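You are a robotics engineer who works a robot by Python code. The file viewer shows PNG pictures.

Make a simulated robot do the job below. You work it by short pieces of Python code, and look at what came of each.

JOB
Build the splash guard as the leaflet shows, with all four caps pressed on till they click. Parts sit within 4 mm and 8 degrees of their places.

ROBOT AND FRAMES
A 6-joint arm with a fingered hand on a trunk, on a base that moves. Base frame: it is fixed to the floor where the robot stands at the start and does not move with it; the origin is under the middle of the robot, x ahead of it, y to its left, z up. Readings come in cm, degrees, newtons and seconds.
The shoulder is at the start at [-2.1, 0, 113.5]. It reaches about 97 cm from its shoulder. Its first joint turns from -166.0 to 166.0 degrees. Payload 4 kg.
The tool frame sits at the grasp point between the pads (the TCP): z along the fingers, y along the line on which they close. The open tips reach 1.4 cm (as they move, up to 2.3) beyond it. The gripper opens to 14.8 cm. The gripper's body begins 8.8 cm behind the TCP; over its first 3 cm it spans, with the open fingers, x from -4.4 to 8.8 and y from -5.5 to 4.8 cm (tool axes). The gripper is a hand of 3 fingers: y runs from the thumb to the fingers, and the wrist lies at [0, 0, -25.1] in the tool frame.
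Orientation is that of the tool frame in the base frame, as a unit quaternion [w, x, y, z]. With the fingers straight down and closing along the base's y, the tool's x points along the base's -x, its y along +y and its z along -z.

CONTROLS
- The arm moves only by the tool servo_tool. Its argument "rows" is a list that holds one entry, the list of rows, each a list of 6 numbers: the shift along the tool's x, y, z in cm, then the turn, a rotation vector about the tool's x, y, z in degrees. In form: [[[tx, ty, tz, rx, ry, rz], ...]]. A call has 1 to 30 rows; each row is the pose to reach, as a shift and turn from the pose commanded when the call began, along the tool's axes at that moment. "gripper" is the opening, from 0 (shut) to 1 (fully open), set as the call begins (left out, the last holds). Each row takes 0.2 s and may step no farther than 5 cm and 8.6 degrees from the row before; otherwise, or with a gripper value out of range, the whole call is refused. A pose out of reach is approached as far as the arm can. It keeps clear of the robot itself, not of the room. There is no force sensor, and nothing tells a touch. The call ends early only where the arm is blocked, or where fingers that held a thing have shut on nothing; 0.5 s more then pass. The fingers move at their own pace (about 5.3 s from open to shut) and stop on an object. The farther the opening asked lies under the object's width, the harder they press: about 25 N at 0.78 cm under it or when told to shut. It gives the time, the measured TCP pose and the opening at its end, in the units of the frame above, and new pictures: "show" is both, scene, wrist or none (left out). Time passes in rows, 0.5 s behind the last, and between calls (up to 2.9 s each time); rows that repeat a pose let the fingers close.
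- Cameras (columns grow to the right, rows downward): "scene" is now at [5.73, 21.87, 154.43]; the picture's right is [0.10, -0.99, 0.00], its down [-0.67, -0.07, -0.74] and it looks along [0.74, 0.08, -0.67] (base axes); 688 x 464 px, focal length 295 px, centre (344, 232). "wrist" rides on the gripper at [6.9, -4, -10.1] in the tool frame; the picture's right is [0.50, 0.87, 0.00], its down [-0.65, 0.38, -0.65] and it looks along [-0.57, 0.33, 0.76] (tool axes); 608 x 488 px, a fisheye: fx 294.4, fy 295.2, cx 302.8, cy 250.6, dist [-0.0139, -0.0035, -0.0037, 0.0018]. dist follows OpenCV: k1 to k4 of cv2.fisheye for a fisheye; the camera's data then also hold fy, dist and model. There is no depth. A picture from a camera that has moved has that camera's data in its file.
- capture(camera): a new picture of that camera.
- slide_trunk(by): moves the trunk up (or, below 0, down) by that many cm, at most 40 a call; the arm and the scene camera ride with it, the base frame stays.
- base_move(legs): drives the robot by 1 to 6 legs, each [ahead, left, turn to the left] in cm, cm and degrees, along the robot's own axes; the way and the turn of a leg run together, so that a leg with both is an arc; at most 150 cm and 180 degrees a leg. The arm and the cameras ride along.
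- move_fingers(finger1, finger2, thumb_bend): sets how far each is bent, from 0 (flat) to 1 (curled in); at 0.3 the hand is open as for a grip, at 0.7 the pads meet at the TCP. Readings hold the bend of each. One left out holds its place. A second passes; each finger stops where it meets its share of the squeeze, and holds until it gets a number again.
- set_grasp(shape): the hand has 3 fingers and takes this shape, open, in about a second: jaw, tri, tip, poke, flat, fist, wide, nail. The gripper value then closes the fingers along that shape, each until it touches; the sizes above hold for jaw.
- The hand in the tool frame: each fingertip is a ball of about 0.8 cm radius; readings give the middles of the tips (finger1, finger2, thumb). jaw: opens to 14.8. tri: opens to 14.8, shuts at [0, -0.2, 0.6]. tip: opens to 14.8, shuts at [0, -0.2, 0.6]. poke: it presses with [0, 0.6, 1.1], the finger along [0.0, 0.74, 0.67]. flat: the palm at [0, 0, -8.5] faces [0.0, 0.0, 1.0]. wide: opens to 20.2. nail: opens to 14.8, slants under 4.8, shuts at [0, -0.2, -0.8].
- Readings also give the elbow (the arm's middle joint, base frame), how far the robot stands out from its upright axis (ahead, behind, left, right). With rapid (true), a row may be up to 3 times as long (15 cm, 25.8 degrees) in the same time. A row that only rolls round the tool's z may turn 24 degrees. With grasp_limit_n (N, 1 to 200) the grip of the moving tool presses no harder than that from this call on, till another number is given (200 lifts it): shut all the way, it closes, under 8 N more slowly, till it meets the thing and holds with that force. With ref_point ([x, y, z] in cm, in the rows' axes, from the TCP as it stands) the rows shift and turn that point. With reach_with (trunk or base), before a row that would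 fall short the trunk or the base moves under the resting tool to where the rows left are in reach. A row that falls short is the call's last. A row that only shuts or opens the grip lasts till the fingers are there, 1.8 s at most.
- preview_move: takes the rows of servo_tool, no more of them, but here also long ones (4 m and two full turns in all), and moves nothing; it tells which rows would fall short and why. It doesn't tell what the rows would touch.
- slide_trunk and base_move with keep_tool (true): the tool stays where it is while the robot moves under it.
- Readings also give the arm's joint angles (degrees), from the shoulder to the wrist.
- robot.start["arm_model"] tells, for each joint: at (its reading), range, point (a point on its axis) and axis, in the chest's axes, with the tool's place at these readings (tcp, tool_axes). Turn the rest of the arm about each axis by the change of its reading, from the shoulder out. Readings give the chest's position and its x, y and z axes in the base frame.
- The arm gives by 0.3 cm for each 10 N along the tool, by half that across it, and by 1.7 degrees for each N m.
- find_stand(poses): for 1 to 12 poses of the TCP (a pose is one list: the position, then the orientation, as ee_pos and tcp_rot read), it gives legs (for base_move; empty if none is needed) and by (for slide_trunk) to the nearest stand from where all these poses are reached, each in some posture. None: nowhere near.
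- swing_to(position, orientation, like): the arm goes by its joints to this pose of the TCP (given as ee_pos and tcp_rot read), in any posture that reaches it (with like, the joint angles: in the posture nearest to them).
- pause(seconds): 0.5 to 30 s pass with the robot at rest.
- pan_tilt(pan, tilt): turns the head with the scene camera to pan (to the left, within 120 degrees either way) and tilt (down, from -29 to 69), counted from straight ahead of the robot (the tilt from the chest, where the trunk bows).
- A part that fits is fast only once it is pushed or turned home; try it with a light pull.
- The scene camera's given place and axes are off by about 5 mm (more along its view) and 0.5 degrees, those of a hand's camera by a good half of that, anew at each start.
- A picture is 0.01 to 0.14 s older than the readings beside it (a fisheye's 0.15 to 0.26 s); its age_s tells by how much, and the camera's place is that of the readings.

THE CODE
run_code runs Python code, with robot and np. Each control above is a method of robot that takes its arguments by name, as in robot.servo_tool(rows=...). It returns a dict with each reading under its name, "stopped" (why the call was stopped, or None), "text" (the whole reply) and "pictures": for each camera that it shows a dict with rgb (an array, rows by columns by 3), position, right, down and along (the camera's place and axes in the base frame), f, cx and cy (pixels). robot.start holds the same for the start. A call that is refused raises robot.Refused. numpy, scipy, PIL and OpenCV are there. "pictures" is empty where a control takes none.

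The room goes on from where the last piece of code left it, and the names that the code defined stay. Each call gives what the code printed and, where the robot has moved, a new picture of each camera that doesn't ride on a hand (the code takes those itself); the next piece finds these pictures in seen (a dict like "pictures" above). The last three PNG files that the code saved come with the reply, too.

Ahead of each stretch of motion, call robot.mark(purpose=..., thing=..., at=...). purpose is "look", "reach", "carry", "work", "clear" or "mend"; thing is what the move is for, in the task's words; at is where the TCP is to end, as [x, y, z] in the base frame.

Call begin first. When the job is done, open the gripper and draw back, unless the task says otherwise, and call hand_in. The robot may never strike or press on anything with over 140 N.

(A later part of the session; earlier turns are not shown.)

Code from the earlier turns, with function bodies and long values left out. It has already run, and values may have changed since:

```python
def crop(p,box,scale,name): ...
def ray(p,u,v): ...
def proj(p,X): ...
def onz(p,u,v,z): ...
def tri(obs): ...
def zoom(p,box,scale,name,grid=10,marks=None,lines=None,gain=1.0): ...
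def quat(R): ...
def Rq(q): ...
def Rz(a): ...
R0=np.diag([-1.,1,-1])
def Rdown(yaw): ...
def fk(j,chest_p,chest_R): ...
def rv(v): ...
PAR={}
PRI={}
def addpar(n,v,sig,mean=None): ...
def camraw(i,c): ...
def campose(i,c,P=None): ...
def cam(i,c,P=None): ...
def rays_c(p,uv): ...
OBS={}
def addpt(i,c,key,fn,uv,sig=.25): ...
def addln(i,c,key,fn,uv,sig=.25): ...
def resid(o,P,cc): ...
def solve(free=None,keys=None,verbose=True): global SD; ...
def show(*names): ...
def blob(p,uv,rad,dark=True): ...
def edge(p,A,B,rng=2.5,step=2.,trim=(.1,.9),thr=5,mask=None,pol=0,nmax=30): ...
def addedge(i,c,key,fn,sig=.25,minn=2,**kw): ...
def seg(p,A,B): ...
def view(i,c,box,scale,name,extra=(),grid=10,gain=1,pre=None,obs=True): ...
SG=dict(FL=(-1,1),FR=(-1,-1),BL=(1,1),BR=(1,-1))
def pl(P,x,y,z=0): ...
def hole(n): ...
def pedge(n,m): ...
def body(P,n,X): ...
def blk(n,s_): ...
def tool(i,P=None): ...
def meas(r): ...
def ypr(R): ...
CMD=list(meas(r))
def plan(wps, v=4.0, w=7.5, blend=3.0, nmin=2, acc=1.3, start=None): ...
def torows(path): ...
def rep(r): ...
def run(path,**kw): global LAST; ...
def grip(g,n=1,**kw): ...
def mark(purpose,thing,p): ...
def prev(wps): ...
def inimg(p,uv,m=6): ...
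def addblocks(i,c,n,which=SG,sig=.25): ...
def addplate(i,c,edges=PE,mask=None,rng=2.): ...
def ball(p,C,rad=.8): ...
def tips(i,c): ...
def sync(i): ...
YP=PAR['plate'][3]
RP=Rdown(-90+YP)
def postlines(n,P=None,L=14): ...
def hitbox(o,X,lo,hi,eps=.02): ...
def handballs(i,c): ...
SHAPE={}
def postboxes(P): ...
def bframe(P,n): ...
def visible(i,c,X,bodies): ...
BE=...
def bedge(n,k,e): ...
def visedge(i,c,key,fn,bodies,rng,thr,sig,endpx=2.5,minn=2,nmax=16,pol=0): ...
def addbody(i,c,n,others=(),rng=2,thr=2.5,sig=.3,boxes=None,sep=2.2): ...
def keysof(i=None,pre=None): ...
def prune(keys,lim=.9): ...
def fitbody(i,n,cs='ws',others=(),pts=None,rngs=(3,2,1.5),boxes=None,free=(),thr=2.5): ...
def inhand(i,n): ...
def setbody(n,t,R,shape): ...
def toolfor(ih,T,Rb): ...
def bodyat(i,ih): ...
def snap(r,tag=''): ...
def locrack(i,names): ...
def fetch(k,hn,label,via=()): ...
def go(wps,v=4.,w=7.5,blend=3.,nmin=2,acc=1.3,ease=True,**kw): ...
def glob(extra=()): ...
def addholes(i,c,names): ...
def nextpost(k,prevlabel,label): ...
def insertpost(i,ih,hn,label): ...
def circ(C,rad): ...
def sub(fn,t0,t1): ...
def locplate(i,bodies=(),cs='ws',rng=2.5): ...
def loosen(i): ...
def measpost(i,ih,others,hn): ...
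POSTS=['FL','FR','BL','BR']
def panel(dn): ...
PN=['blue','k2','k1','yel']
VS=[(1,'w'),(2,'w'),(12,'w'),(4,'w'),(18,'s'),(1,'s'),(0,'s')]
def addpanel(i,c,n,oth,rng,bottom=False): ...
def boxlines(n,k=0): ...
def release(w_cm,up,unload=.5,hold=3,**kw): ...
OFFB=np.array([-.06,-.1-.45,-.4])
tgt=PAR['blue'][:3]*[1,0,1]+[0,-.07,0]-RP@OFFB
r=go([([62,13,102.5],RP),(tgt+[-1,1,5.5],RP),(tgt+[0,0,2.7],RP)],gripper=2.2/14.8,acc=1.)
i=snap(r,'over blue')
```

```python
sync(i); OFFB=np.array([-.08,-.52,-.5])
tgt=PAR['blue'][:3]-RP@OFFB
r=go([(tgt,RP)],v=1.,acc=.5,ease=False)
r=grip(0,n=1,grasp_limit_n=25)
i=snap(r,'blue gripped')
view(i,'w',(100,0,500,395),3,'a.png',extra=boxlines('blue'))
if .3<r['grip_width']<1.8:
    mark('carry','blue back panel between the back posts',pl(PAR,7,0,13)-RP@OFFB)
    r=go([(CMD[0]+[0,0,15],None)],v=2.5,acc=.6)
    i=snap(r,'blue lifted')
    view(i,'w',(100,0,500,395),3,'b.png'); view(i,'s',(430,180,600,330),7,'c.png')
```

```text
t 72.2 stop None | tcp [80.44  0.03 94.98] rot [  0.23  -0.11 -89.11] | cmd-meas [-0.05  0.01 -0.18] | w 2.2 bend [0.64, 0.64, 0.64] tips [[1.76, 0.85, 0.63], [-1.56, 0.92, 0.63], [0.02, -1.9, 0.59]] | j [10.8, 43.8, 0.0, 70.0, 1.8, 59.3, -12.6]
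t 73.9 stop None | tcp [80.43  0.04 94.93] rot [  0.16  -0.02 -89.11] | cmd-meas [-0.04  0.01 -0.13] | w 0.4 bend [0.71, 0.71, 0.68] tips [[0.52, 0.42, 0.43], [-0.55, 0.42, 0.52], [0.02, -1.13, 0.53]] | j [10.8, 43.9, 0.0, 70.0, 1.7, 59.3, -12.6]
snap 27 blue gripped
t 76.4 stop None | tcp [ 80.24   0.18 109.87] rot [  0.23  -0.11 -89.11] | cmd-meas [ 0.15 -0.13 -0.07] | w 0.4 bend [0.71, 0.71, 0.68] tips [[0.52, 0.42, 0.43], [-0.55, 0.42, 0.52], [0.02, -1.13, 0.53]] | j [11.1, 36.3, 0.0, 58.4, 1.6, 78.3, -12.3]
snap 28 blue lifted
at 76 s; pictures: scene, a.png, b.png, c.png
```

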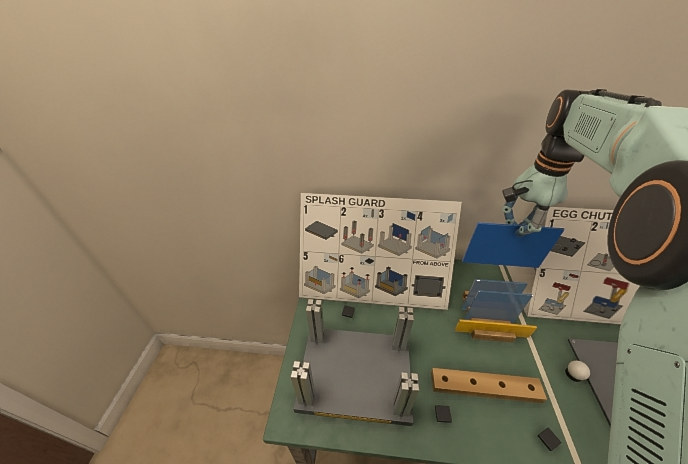

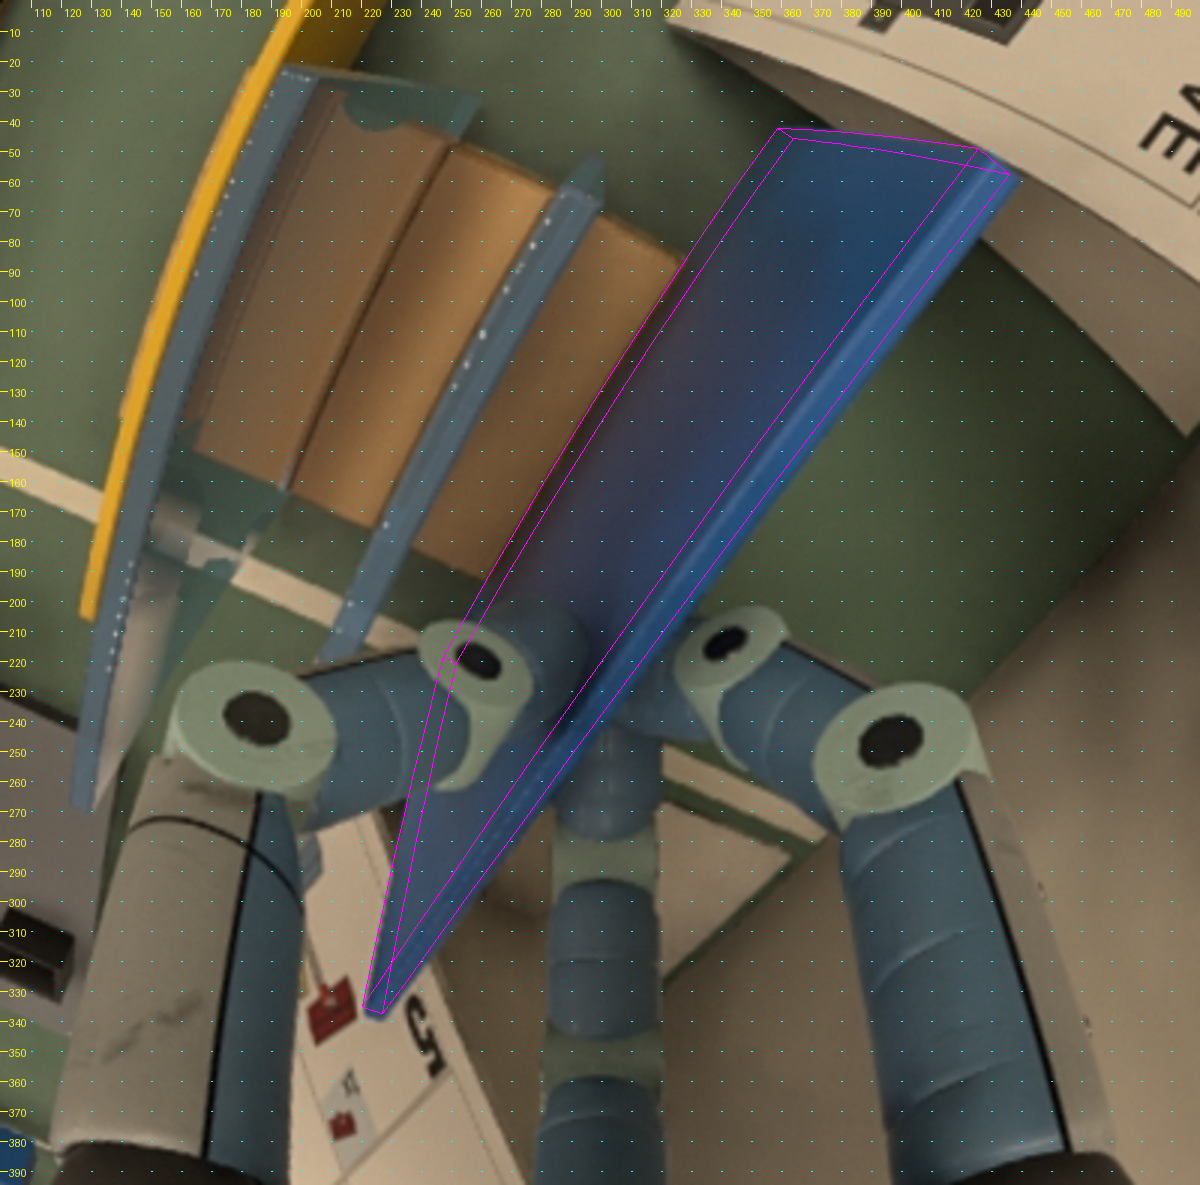

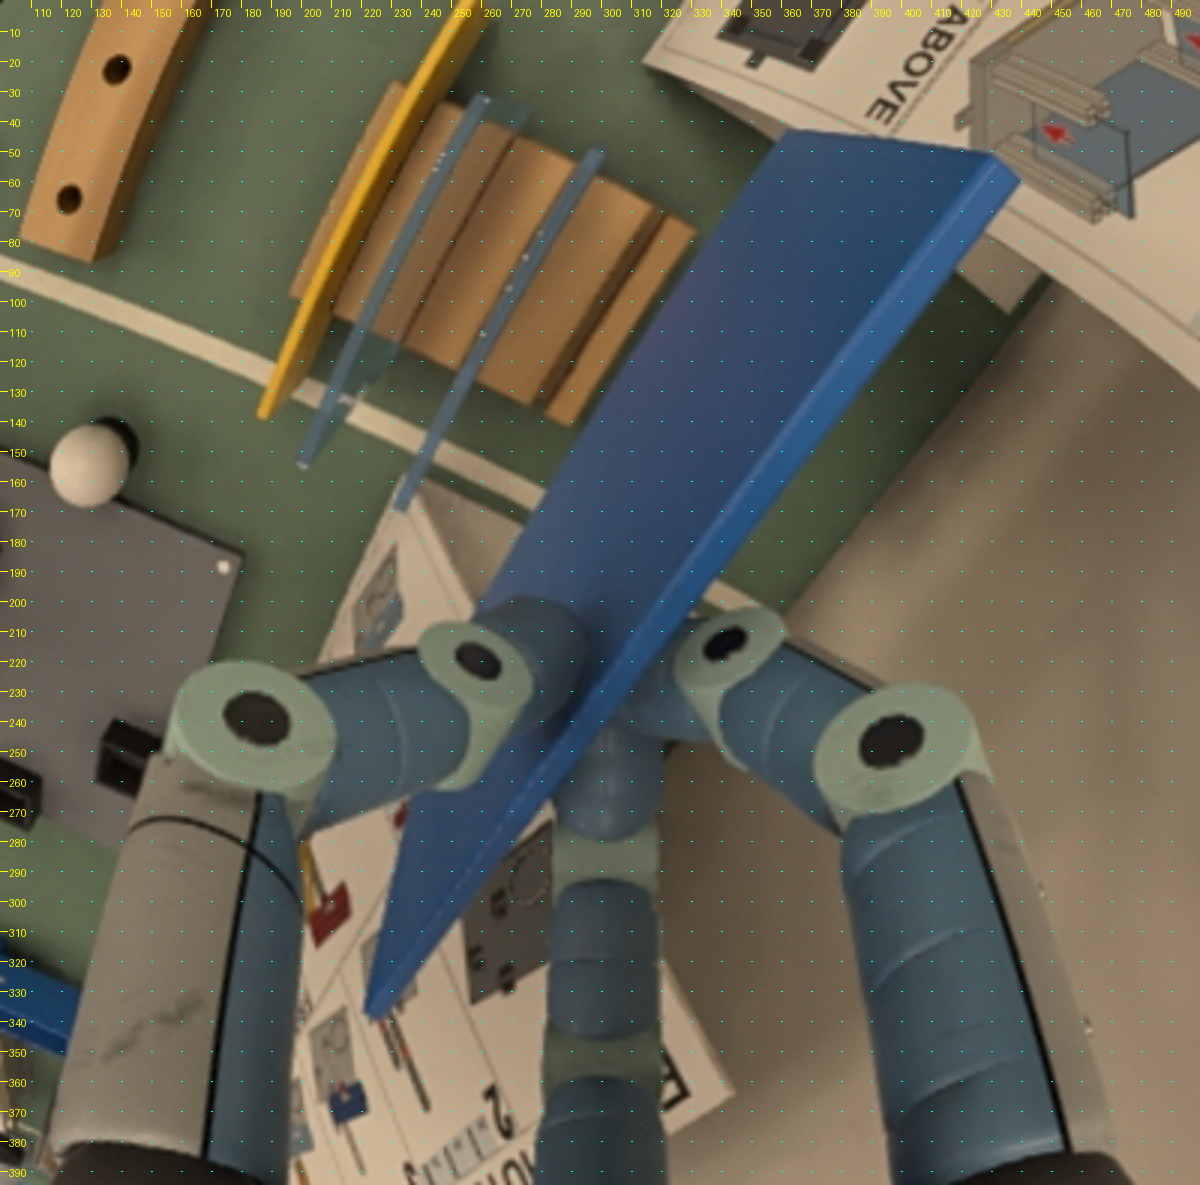

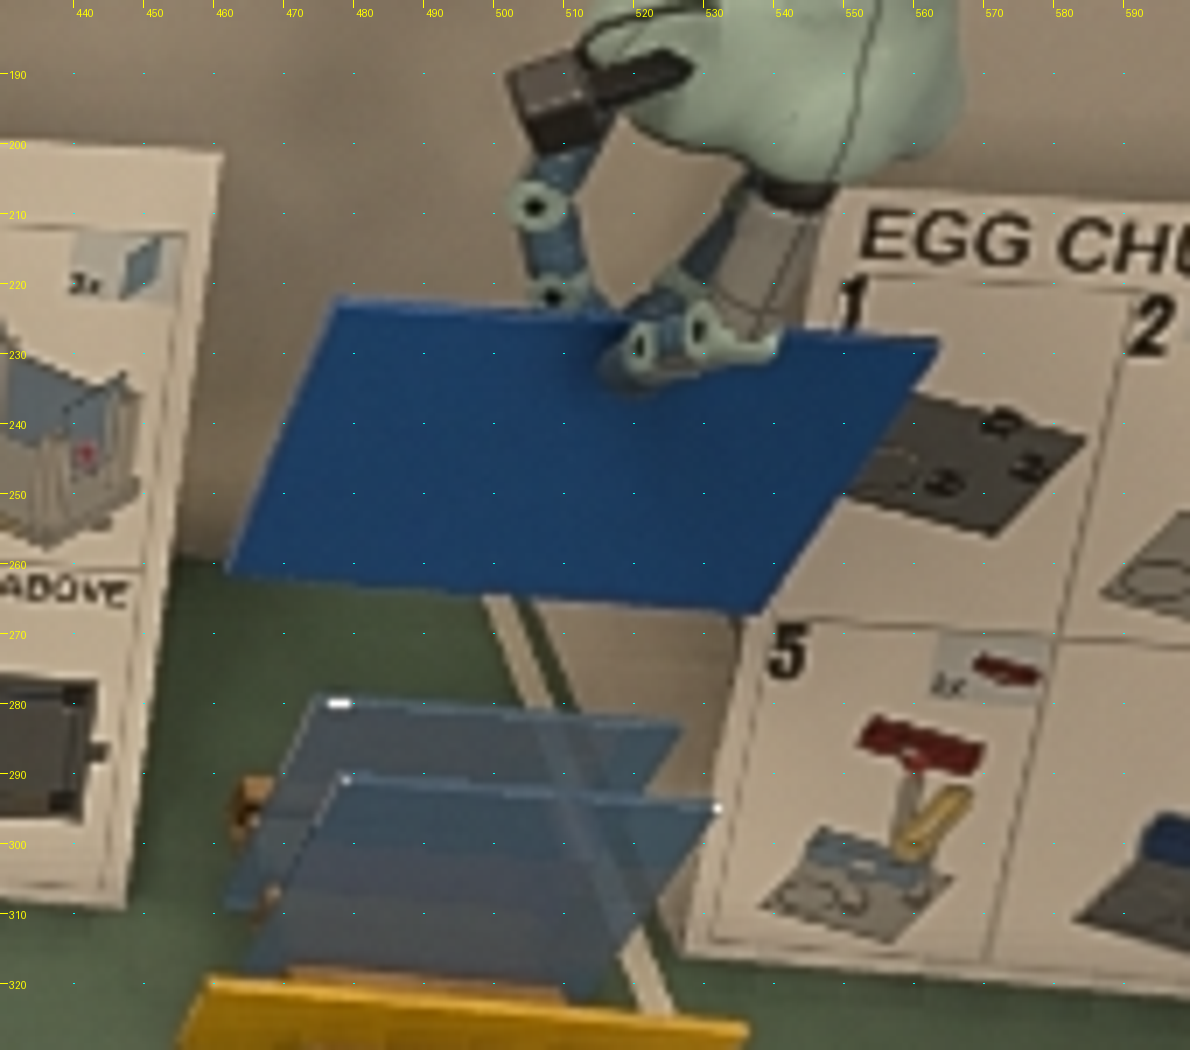

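```python
loosen(i); n='b%d'%i
setbody(n,*bodyat(i,inhand(27,'blue')),panel('dblue'))
for d_,w_,h_ in(('dblue',18.45,13),('dclr',12.45,13),('dyel',18.45,5)): addpar(d_,[.48,w_,h_],[.02,.06,.04])
fitbody(i,n,rngs=(4,3,2,1.5),thr=1.5,free=['dblue','vw%d'%i])
ih=inhand(i,n); print(ih[0],ypr(PAR[n][3:]@np.zeros((3,3))+R0) if 0 else ih[0]+ih[1]@[0,0,-13])
view(i,'w',(190,20,450,350),4,'a.png')
sync(i)
TB=pl(PAR,7,0,0)
e=toolfor(ih,TB+[0,0,14+13+.9],Rz(YP))
r=go([(CMD[0]+[-3,3,3],None),(e[0]+[1,-2,1.2],e[1]),e],v=3.2,acc=.8)
r=robot.pause(seconds=.5)
i=snap(r,'blue over posts'); loosen(i); n='b%d'%i
setbody(n,*bodyat(i,ih),panel('dblue'))
view(i,'w',(0,0,500,395),3,'b.png',extra=boxlines(n)+sum([postlines(m) for m in POSTS],[])); view(i,'s',(280,240,430,435),7,'c.png',extra=boxlines(n))
```

```text
pruned 0 of 13
rms px 0.349 median 0.174 n 144
b28 [ 79.92  -0.07 110.72   0.49  -0.33   0.48] +- [0.06 0.05 0.06 0.15 0.13 0.12]
dblue [ 0.46 18.45 13.  ] +- [0.01 0.05 0.04]
vw28 [-0.05 -0.07 -0.03 -0.05  0.03 -0.01] +- [0.06 0.05 0.06 0.11 0.11 0.11]
[-0.08 -0.41 -0.77] [-0.03 -0.33 12.23]
t 80.4 stop None | tcp [ 63.3   34.26 111.22] rot [ -0.1    0.5  -89.27] | cmd-meas [-0.06 -0.04  0.2 ] | w 0.4 bend [0.71, 0.71, 0.68] tips [[0.52, 0.42, 0.43], [-0.55, 0.42, 0.52], [0.02, -1.13, 0.53]] | j [-28.4, 15.7, 0.0, 92.0, -3.6, 66.8, 28.8]
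snap 29 blue over posts
at 81 s; pictures: scene, a.png, b.png, c.png
```

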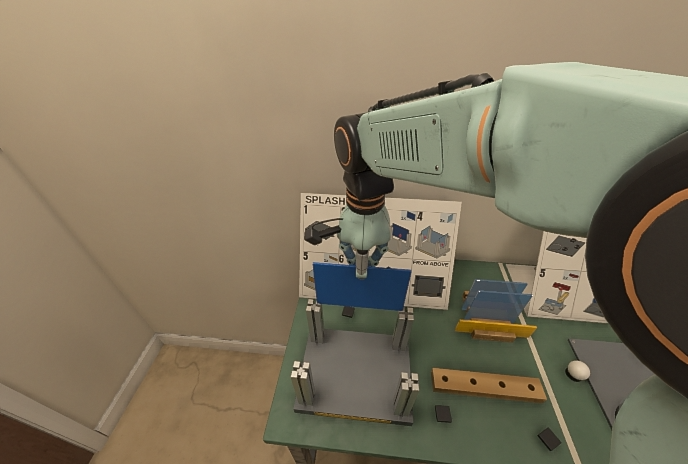

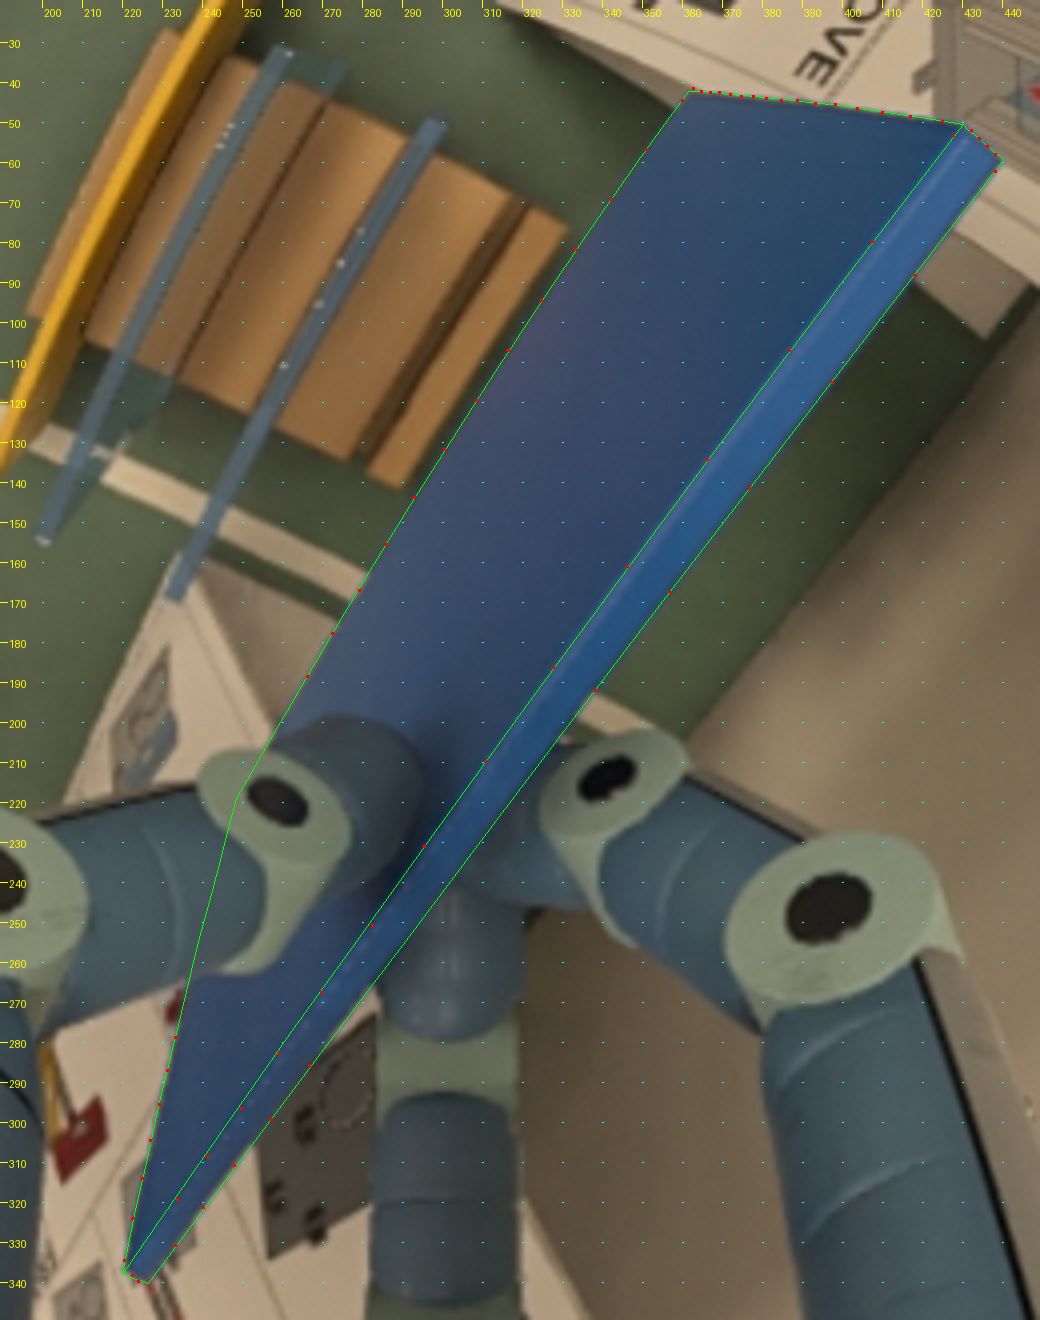

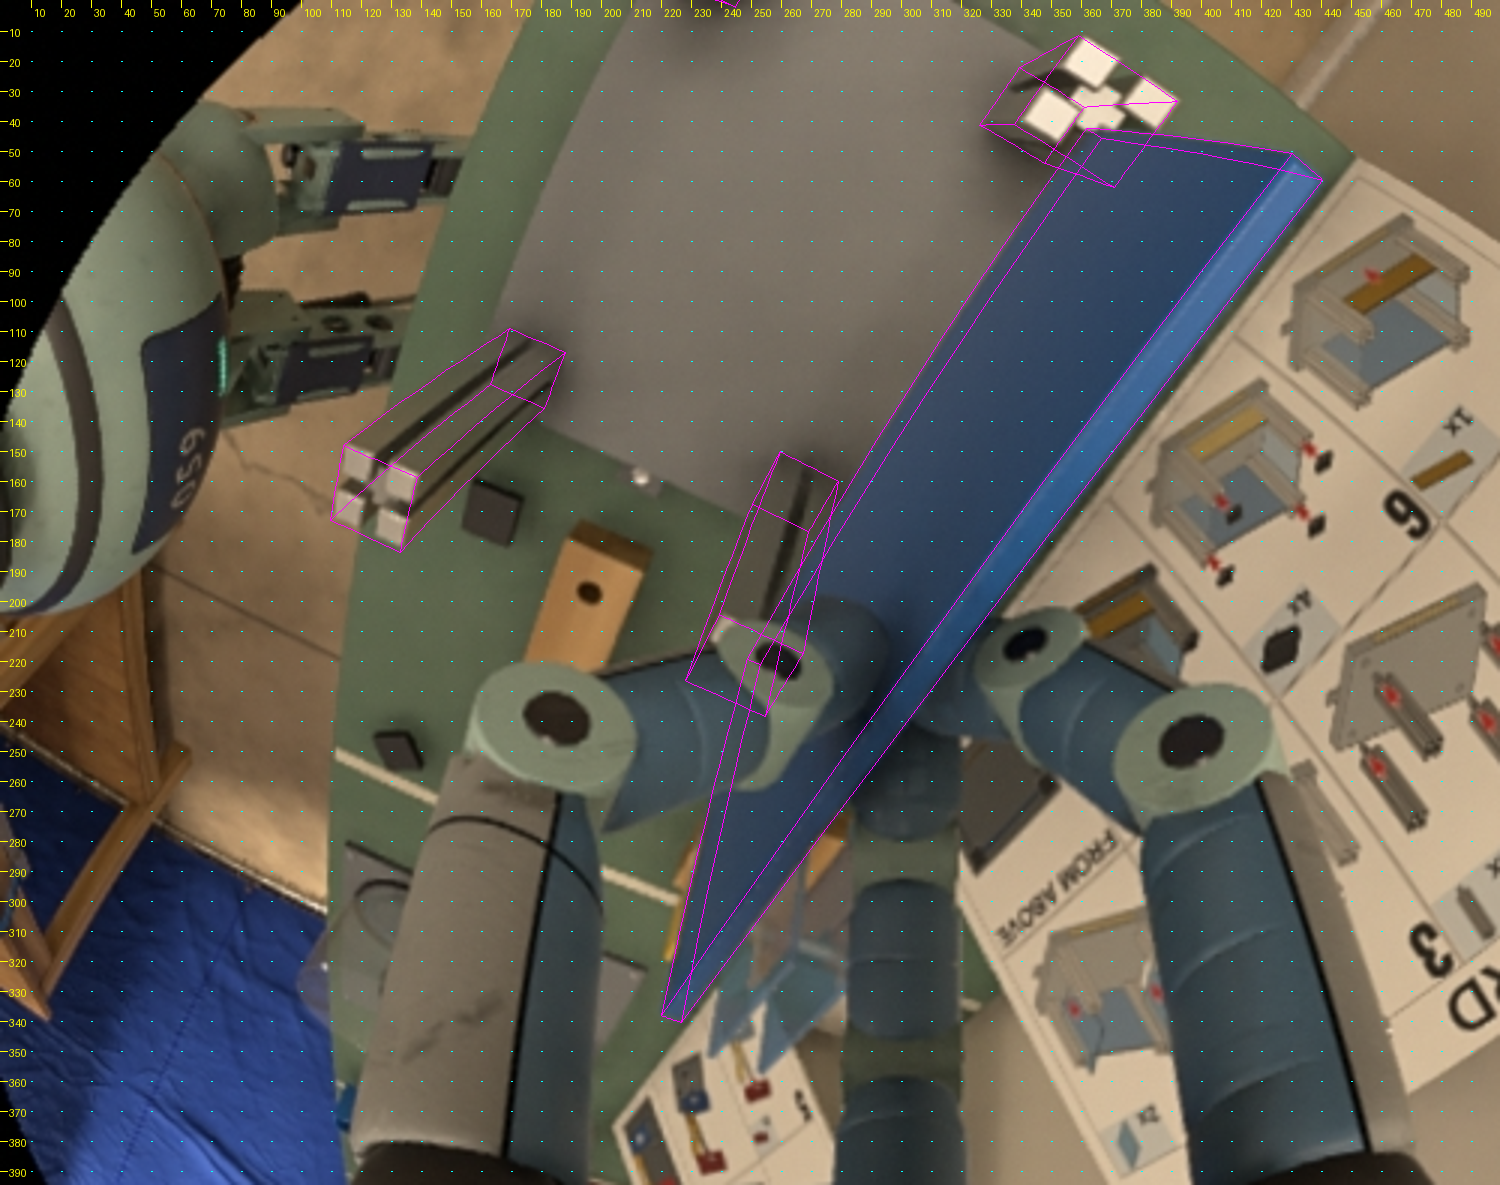

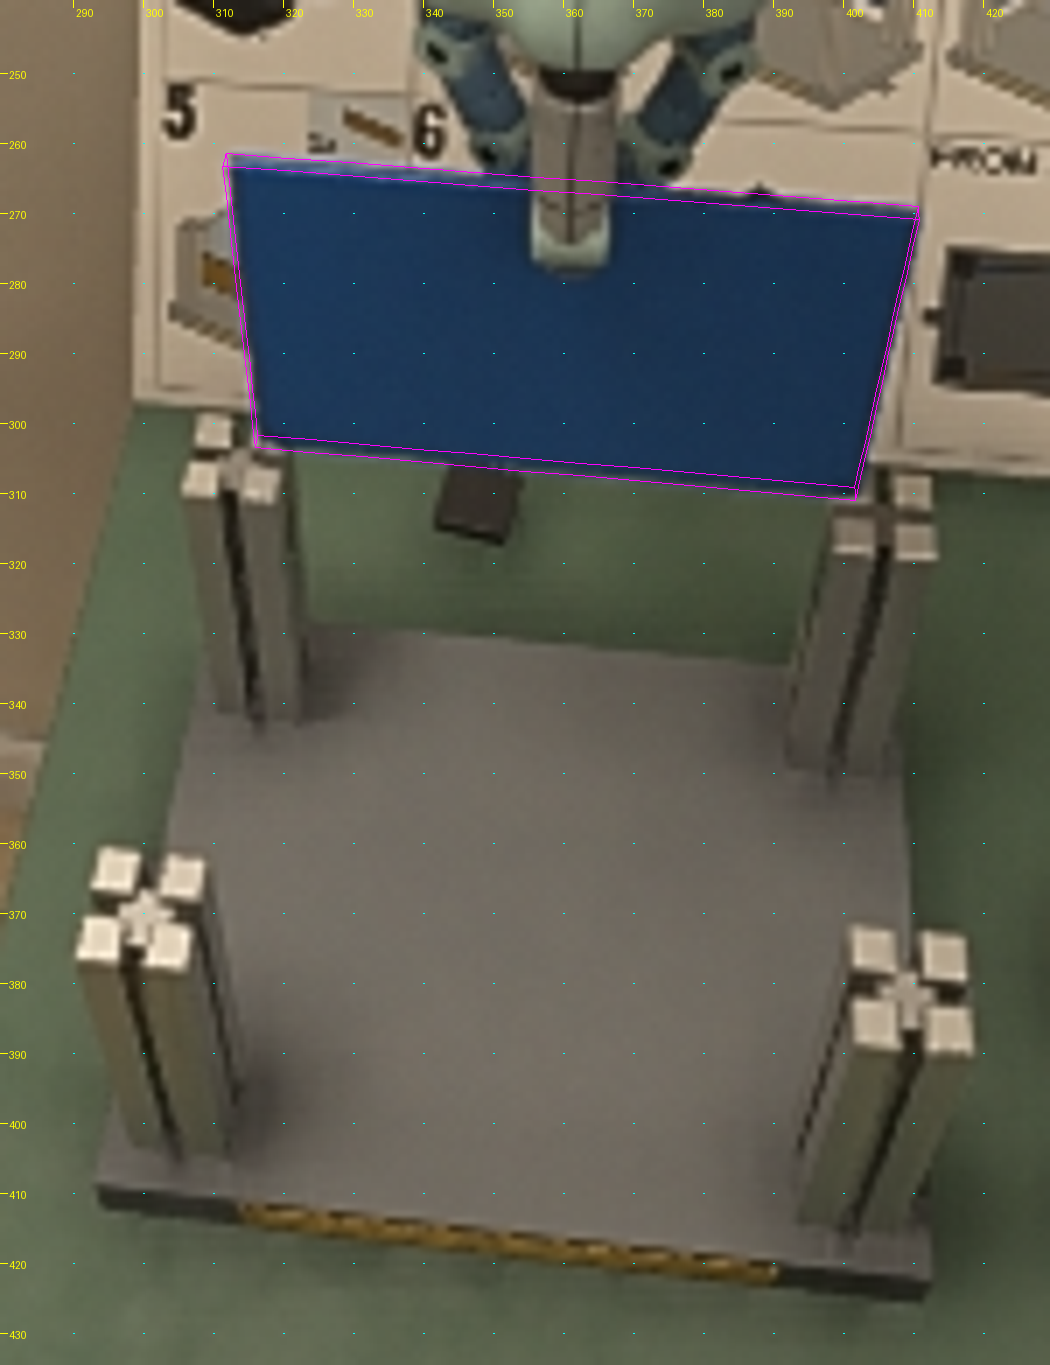

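```python
addpar('topw',[1.45,.35],[.03,.03]); addpar('tops',[1.45,.35],[.05,.05])
for m in POSTS:
    addpar(m,[*(hole(m)(PAR)+[0,0,14]),0,0,YP],[.06,.06,.02,.05,.05,1.])
def addtop(i,c,n,others,rng=2.,sig=.25,thr=6):
    for b in SG:
        for k in range(4):
            def f(P,b=b,k=k):
                h,g=P['top'+c]; C=np.array([[g,g,0],[h,g,0],[h,h,0],[g,h,0]])*[SG[b][0],SG[b][1],1]
                if SG[b][0]*SG[b][1]<0: C=C[::-1]
                return body(P,n,C[[k,(k+1)%4]])
            visedge(i,c,'T%s%s%d'%(n,b,k),f,list(others)+[n],rng,thr,sig,endpx=1.3 if c=='s' else 2.5,pol=-1,nmax=5)
def addslots(i,c,n,others,rng=1.5):
    p=cam(i,c); t,R=bframe(PAR,n); o=(p['position']-t)@R
    for k in range(4):
        lo,hi=SHAPE[n](PAR)[k]
        for j,e in enumerate(BE):
            if e[0][2]==e[1][2]: continue
            if not any((o[a]>hi[a]) if e[0][a] else (o[a]<lo[a]) for a in range(2)): continue
            visedge(i,c,'V%s%d_%d'%(n,k,j),bedge(n,k,e),list(others)+[n],rng,3,.5)
PLACED=[]; CAPPED=[]
def locframe(i,held=(),cs='ws',slots=True):
    oth=POSTS+PLACED+list(held); fr=['vw%d'%i,'vs%d'%i]
    sel=lambda:[k for k in keysof(i) if k[2][0] in 'TV' or k[2].startswith('pe')]
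    for g in (3,1.5):
        locplate(i,oth,cs='w',rng=g)
        if 's' in cs: locplate(i,oth,cs='s',rng=1.)
        for m in POSTS:
            if m not in CAPPED:
                addtop(i,'w',m,oth,rng=g)
                if 's' in cs: addtop(i,'s',m,oth,rng=.75,sig=.35)
            if g<2 and slots: addslots(i,'w',m,oth,1.)
        solve(fr,sel(),verbose=False)
    print('pruned',prune(sel(),.8),'of',len(sel()),'wrist',len([k for k in sel() if k[1]=='w'])); solve(fr,sel()); show(*fr)
locplate(26,POSTS,cs='s',rng=1.)
for m in POSTS: addtop(26,'s',m,POSTS,rng=.75,sig=.35)
locframe(i,[n])
def refitposts(views):
    ks=[k for k in keysof(views) if k[2][0] in 'TV' or k[2].startswith('pe')]
    solve(POSTS+['topw','tops']+sorted({'v%s%d'%(k[1],k[0]) for k in ks}),ks)
    for m in POSTS: print(m,PAR[m][:3]-hole(m)(PAR),PAR[m][3:])
    show('topw','tops')
refitposts([26,i])
def slotgap(n,dn,A,B):
    t,w_,h_=PAR[dn]; a,b=PAR[A][:3],PAR[B][:3]; u=(b-a)/np.linalg.norm(b-a); out=[]
    for sg in(1,-1):
        X=body(PAR,n,[0,sg*(w_/2),-h_]); q=A if np.linalg.norm(X-a)<np.linalg.norm(X-b) else B
        d=Rz(-YP)@(X-PAR[q][:3]); out.append(d); print('corner at',q,'rel. post centre top',d)
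    return out
setbody(n,*bodyat(i,ih),panel('dblue'))
fitbody(i,n,others=POSTS,rngs=(2,1.5),thr=1.5)
ih=inhand(i,n); print(ih[0],ih[0]+ih[1]@[0,0,-13]); slotgap(n,'dblue','BL','BR')
view(i,'w',(320,0,410,80),12,'a.png'); view(i,'w',(100,90,310,240),6,'b.png'); view(i,'s',(295,255,425,355),10,'c.png')
```

```text
pruned 1 of 98 wrist 49
rms px 0.273 median 0.186 n 387
vw29 [-0.13 -0.19  0.07  0.06 -0.13  0.07] +- [0.02 0.03 0.02 0.06 0.05 0.02]
vs29 [-0.03 -0.02  0.01 -0.04 -0.01  0.1 ] +- [0.04 0.04 0.04 0.04 0.04 0.04]
rms px 0.226 median 0.147 n 510
FL [ 0.06  0.04 14.  ] [0.   0.   0.36]
FR [ 0.    0.03 14.  ] [-0.    0.01  0.56]
BL [ 0.03  0.02 13.99] [ 0.01 -0.   -0.03]
BR [-0.01  0.01 13.99] [ 0.   -0.01  0.7 ]
topw [1.43 0.38] +- [0. 0.]
tops [1.45 0.34] +- [0.01 0.01]
pruned 0 of 12
rms px 0.284 median 0.188 n 118
b29 [ 62.96  34.13 112.1    0.27  -0.08   0.28] +- [0.01 0.01 0.02 0.11 0.06 0.05]
[-0.09 -0.41 -0.77] [ 0.01 -0.29 12.23]
corner at BL rel. post centre top [ 0.15 -0.74  0.86]
corner at BR rel. post centre top [0.11 0.83 0.78]
at 81 s; pictures: a.png, b.png, c.png
```

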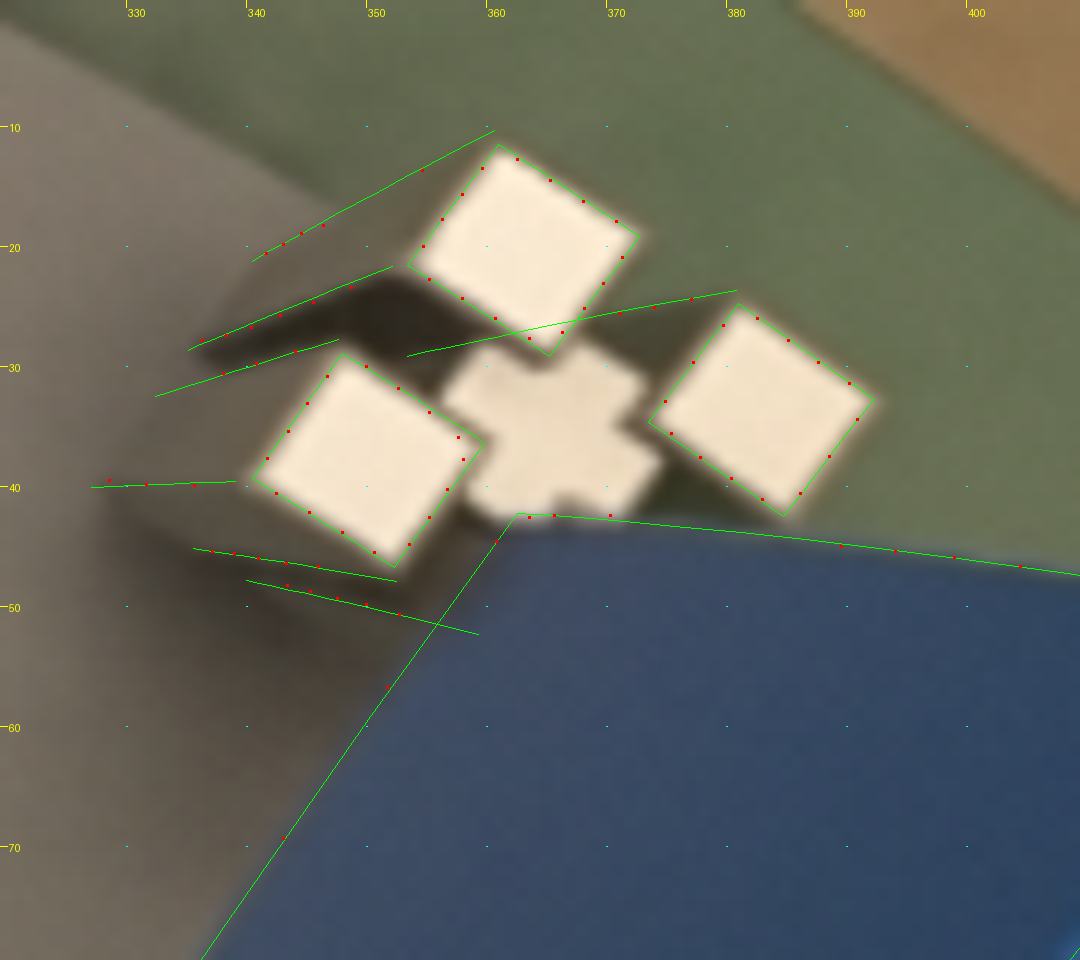

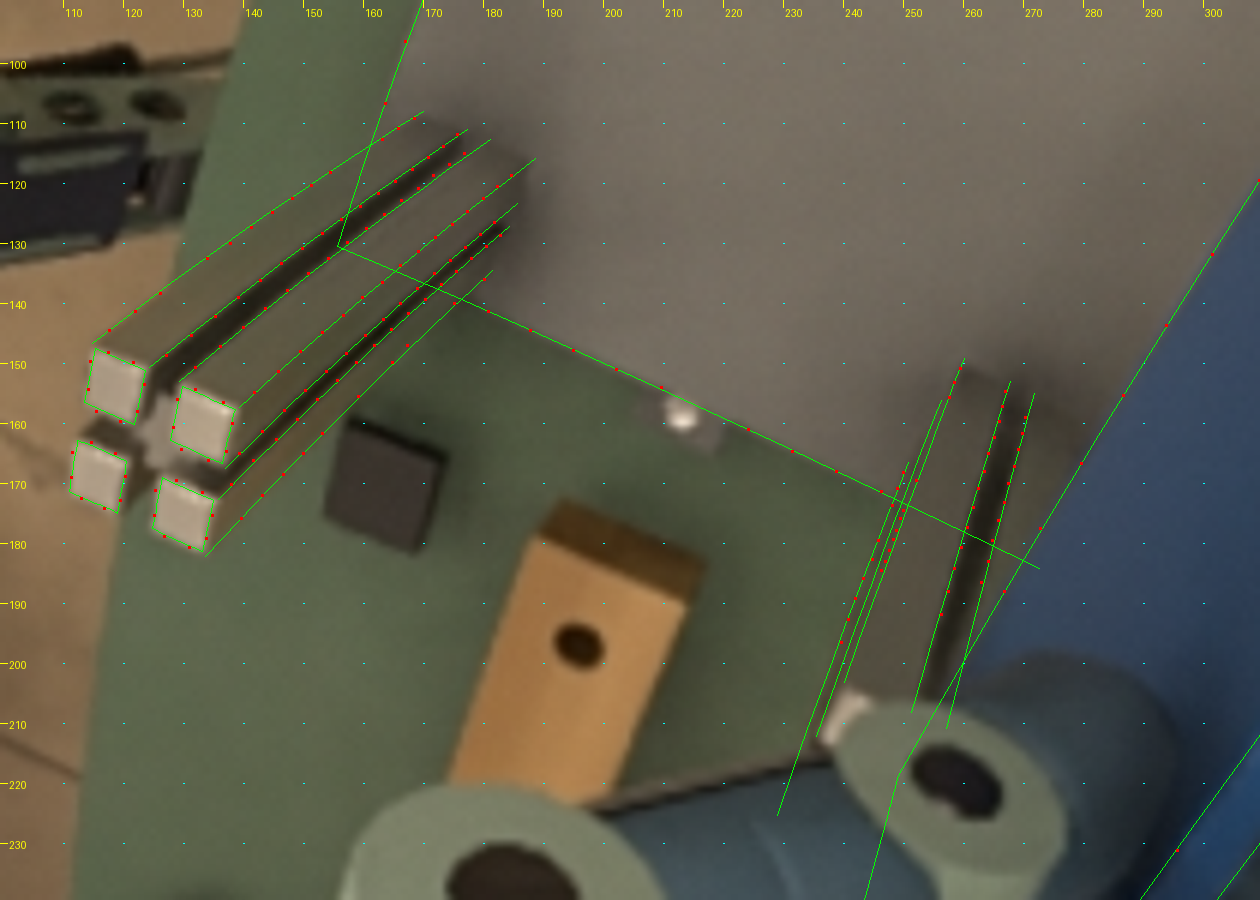

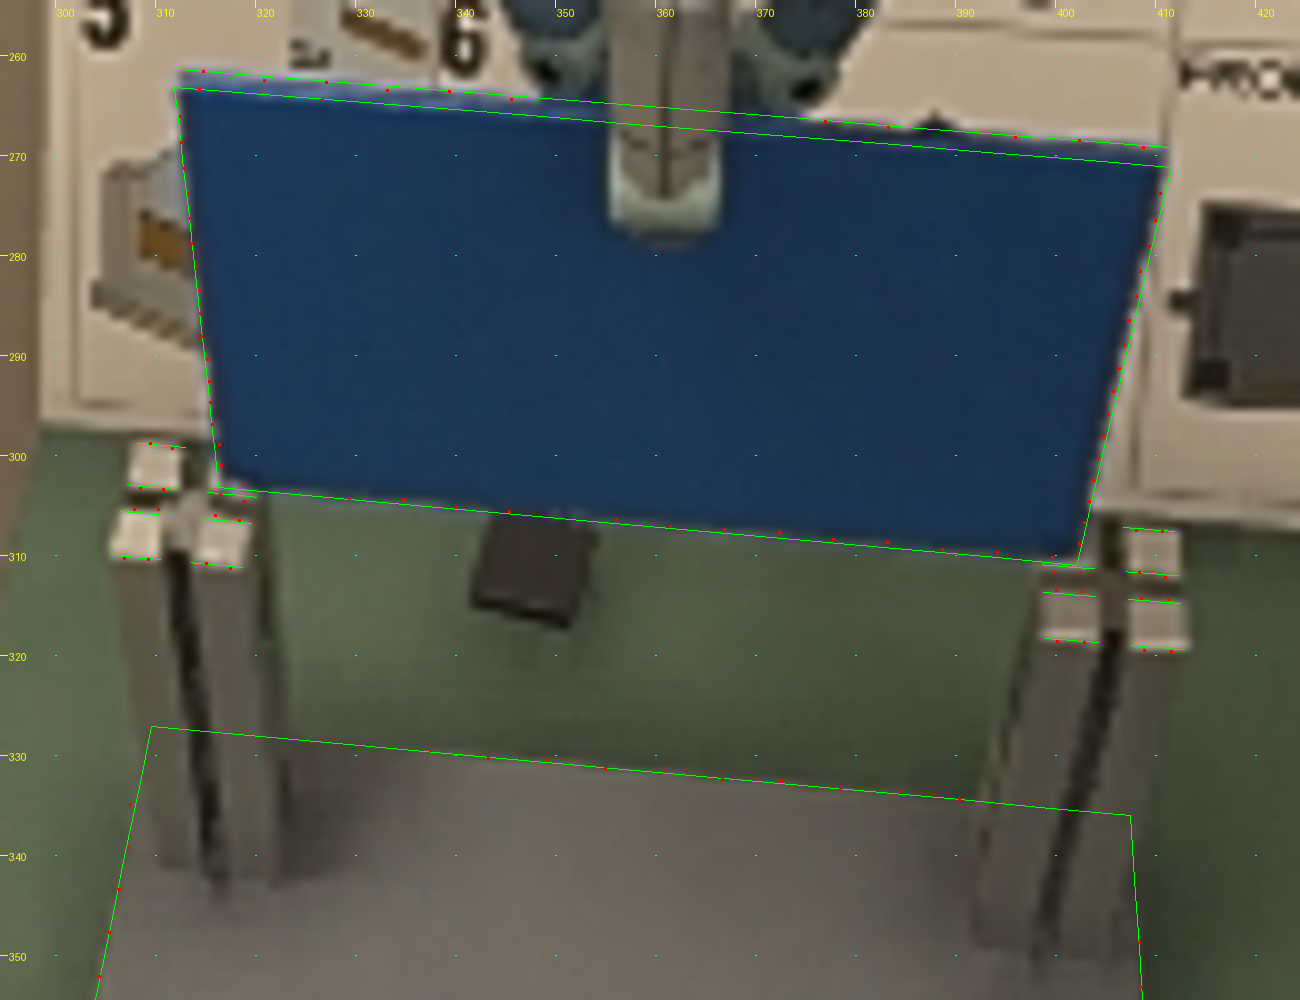

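```python
def measpanel(i,ih,dn,A,B,cs='ws',rngs=(3,2,1.5),thr=1.5):
    for k in keysof(i): OBS.pop(k)
    loosen(i); n='b%d'%i; setbody(n,*bodyat(i,ih),panel(dn)); locframe(i,[n])
    setbody(n,*bodyat(i,ih),panel(dn)); fitbody(i,n,others=POSTS+PLACED,rngs=rngs,thr=thr,cs=cs)
    ih2=inhand(i,n); print('in hand',ih2[0],ih2[0]+ih2[1]@[0,0,-PAR[dn][2]]); g=slotgap(n,dn,A,B)
    print('tool',tool(i)[0],ypr(tool(i)[1]),'cmd',CMD[0],ypr(CMD[1]))
    return ih2,g
sync(i)
r=go([(CMD[0]+[-.13,-.04,-.55],None)],v=.25,acc=.2)
i=snap(r,'blue at slots'); ih,g=measpanel(i,ih,'dblue','BL','BR')
view(i,'w',(320,0,410,80),12,'a.png')
```

```text
t 82.0 stop None | tcp [ 63.25  34.34 110.76] rot [ -0.17   0.59 -89.27] | cmd-meas [-0.02 -0.16  0.02] | w 0.4 bend [0.71, 0.71, 0.68] tips [[0.52, 0.42, 0.43], [-0.55, 0.42, 0.52], [0.02, -1.13, 0.53]] | j [-28.4, 15.8, 0.0, 92.7, -3.6, 66.0, 28.8]
snap 30 blue at slots
pruned 0 of 102 wrist 51
rms px 0.273 median 0.137 n 387
vw30 [-0.21  0.02  0.08 -0.02 -0.19  0.05] +- [0.02 0.03 0.02 0.06 0.05 0.02]
vs30 [ 0.01  0.01 -0.    0.    0.    0.02] +- [0.04 0.04 0.04 0.04 0.04 0.04]
pruned 0 of 11
rms px 0.307 median 0.202 n 119
b30 [ 62.88  34.12 111.59   0.32   0.02   0.29] +- [0.01 0.01 0.02 0.11 0.06 0.05]
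in hand [-0.08 -0.41 -0.76] [ 0.01 -0.29 12.24]
corner at BL rel. post centre top [ 0.04 -0.74  0.37]
corner at BR rel. post centre top [0.01 0.83 0.27]
tool [ 63.28  34.21 110.83] [ -0.11   0.54 -89.2 ] cmd [ 63.24  34.18 110.78] [ -0.15   0.48 -89.23]
at 82 s; pictures: scene, a.png
```

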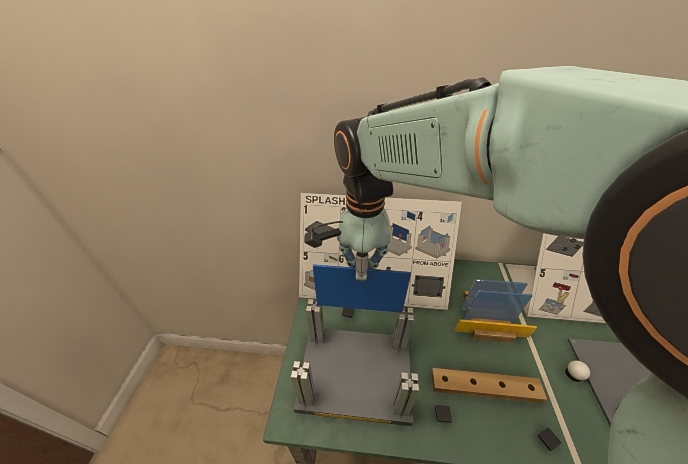

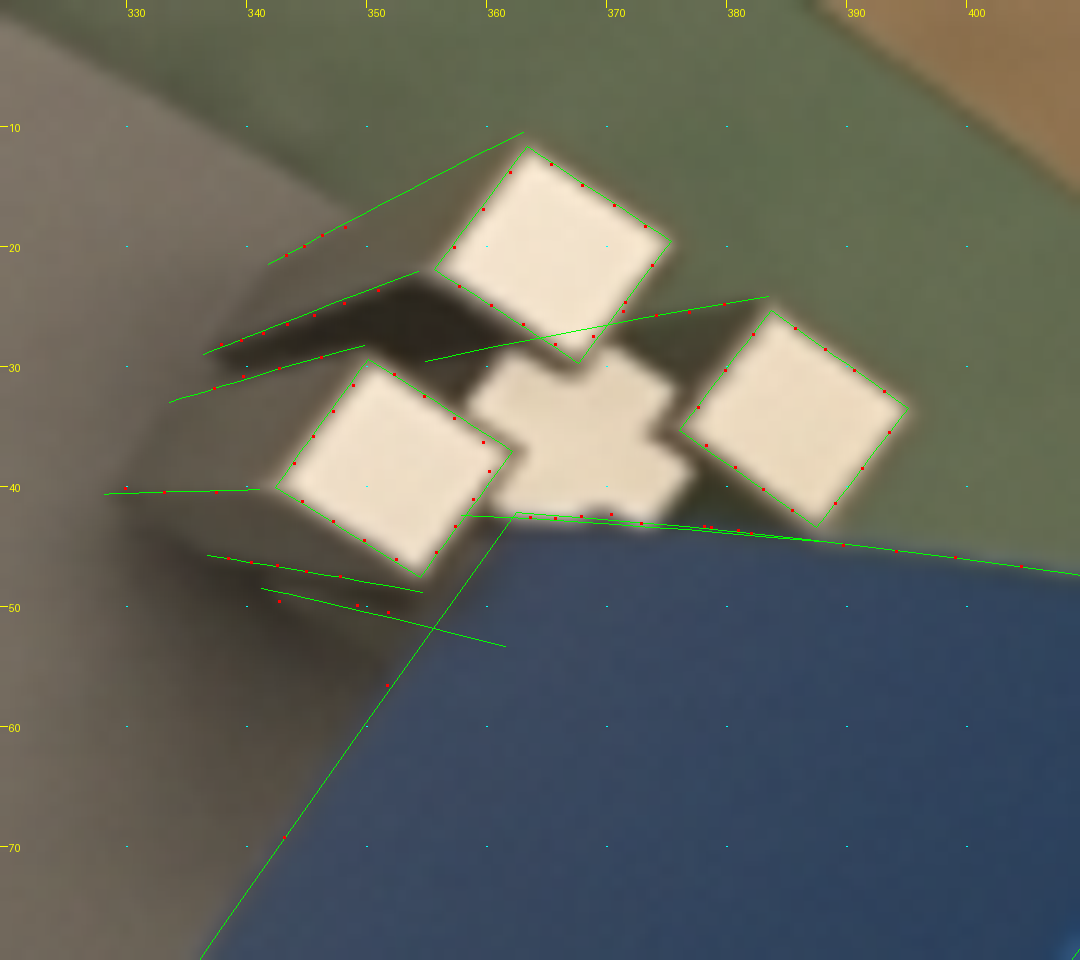

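```python
r=go([(CMD[0]+[-.02,-.03,-.75],None)],v=.25,acc=.2)
i=snap(r,'blue entering'); ih,g=measpanel(i,ih,'dblue','BL','BR')
def slide(i,ih,dn,A,B,yaw,g):
    h_=PAR[dn][2]; M=(PAR[A][:3]+PAR[B][:3])/2; sync(i)
    return go([toolfor(ih,M+[0,0,h_-2.5],Rz(yaw)),toolfor(ih,M+[0,0,h_-14-.1],Rz(yaw))],v=1.1,acc=.25,blend=.5)
if max(g[0][2],g[1][2])<-.28:
    r=slide(i,ih,'dblue','BL','BR',YP,g)
    i=snap(r,'blue down'); ih,g=measpanel(i,ih,'dblue','BL','BR')
view(i,'w',(0,0,608,488),2.3,'a.png',grid=50); view(i,'s',(280,240,430,435),7,'c.png')
```

```text
t 83.3 stop None | tcp [ 63.27  34.38 109.88] rot [ -0.08   0.66 -89.27] | cmd-meas [-0.05 -0.23  0.15] | w 0.4 bend [0.71, 0.71, 0.68] tips [[0.52, 0.42, 0.43], [-0.55, 0.42, 0.52], [0.02, -1.13, 0.53]] | j [-28.4, 16.2, 0.0, 93.4, -3.6, 64.9, 28.9]
snap 31 blue entering
pruned 1 of 101 wrist 50
rms px 0.255 median 0.15 n 388
vw31 [-0.14 -0.03  0.03  0.05 -0.17 -0.05] +- [0.02 0.02 0.02 0.05 0.05 0.02]
vs31 [ 0.01  0.   -0.   -0.   -0.    0.04] +- [0.04 0.04 0.04 0.04 0.04 0.04]
pruned 0 of 12
rms px 0.336 median 0.187 n 118
b31 [ 62.88  34.14 110.82   0.25   0.01   0.34] +- [0.01 0.01 0.02 0.11 0.06 0.05]
in hand [-0.08 -0.41 -0.75] [-0.   -0.3  12.25]
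corner at BL rel. post centre top [ 0.04 -0.74 -0.42]
corner at BR rel. post centre top [ 0.03  0.83 -0.49]
tool [ 63.28  34.22 110.07] [ -0.12   0.5  -89.2 ] cmd [ 63.22  34.15 110.03] [ -0.15   0.48 -89.23]
t 87.0 stop None | tcp [63.24 34.4  96.57] rot [ -0.77   0.42 -89.11] | cmd-meas [ 0.   -0.17 -0.14] | w 0.42 bend [0.71, 0.71, 0.68] tips [[0.52, 0.42, 0.43], [-0.55, 0.42, 0.52], [0.02, -1.13, 0.53]] | j [-27.7, 26.2, 0.0, 102.2, -5.1, 46.4, 30.1]
snap 32 blue down
pruned 15 of 96 wrist 46
rms px 0.292 median 0.179 n 387
vw32 [-0.18 -0.06  0.    0.04 -0.35  0.  ] +- [0.01 0.01 0.01 0.03 0.02 0.02]
vs32 [-0.    0.    0.01 -0.01 -0.01  0.04] +- [0.04 0.04 0.04 0.04 0.04 0.04]
pruned 0 of 6
rms px 0.246 median 0.161 n 62
b32 [62.73 34.04 97.43  0.66 -0.44  0.64] +- [0.04 1.   0.1  0.67 0.11 0.25]
in hand [-0.08 -0.45 -0.88] [ 0.19 -0.29 12.11]
corner at BL rel. post centre top [ -0.07  -0.74 -13.75]
corner at BR rel. post centre top [  0.02   0.83 -13.96]
tool [63.17 34.12 96.55] [ -0.57   0.24 -89.16] cmd [63.25 34.23 96.43] [ -0.37   0.49 -89.03]
at 87 s; pictures: scene, a.png, c.png
```

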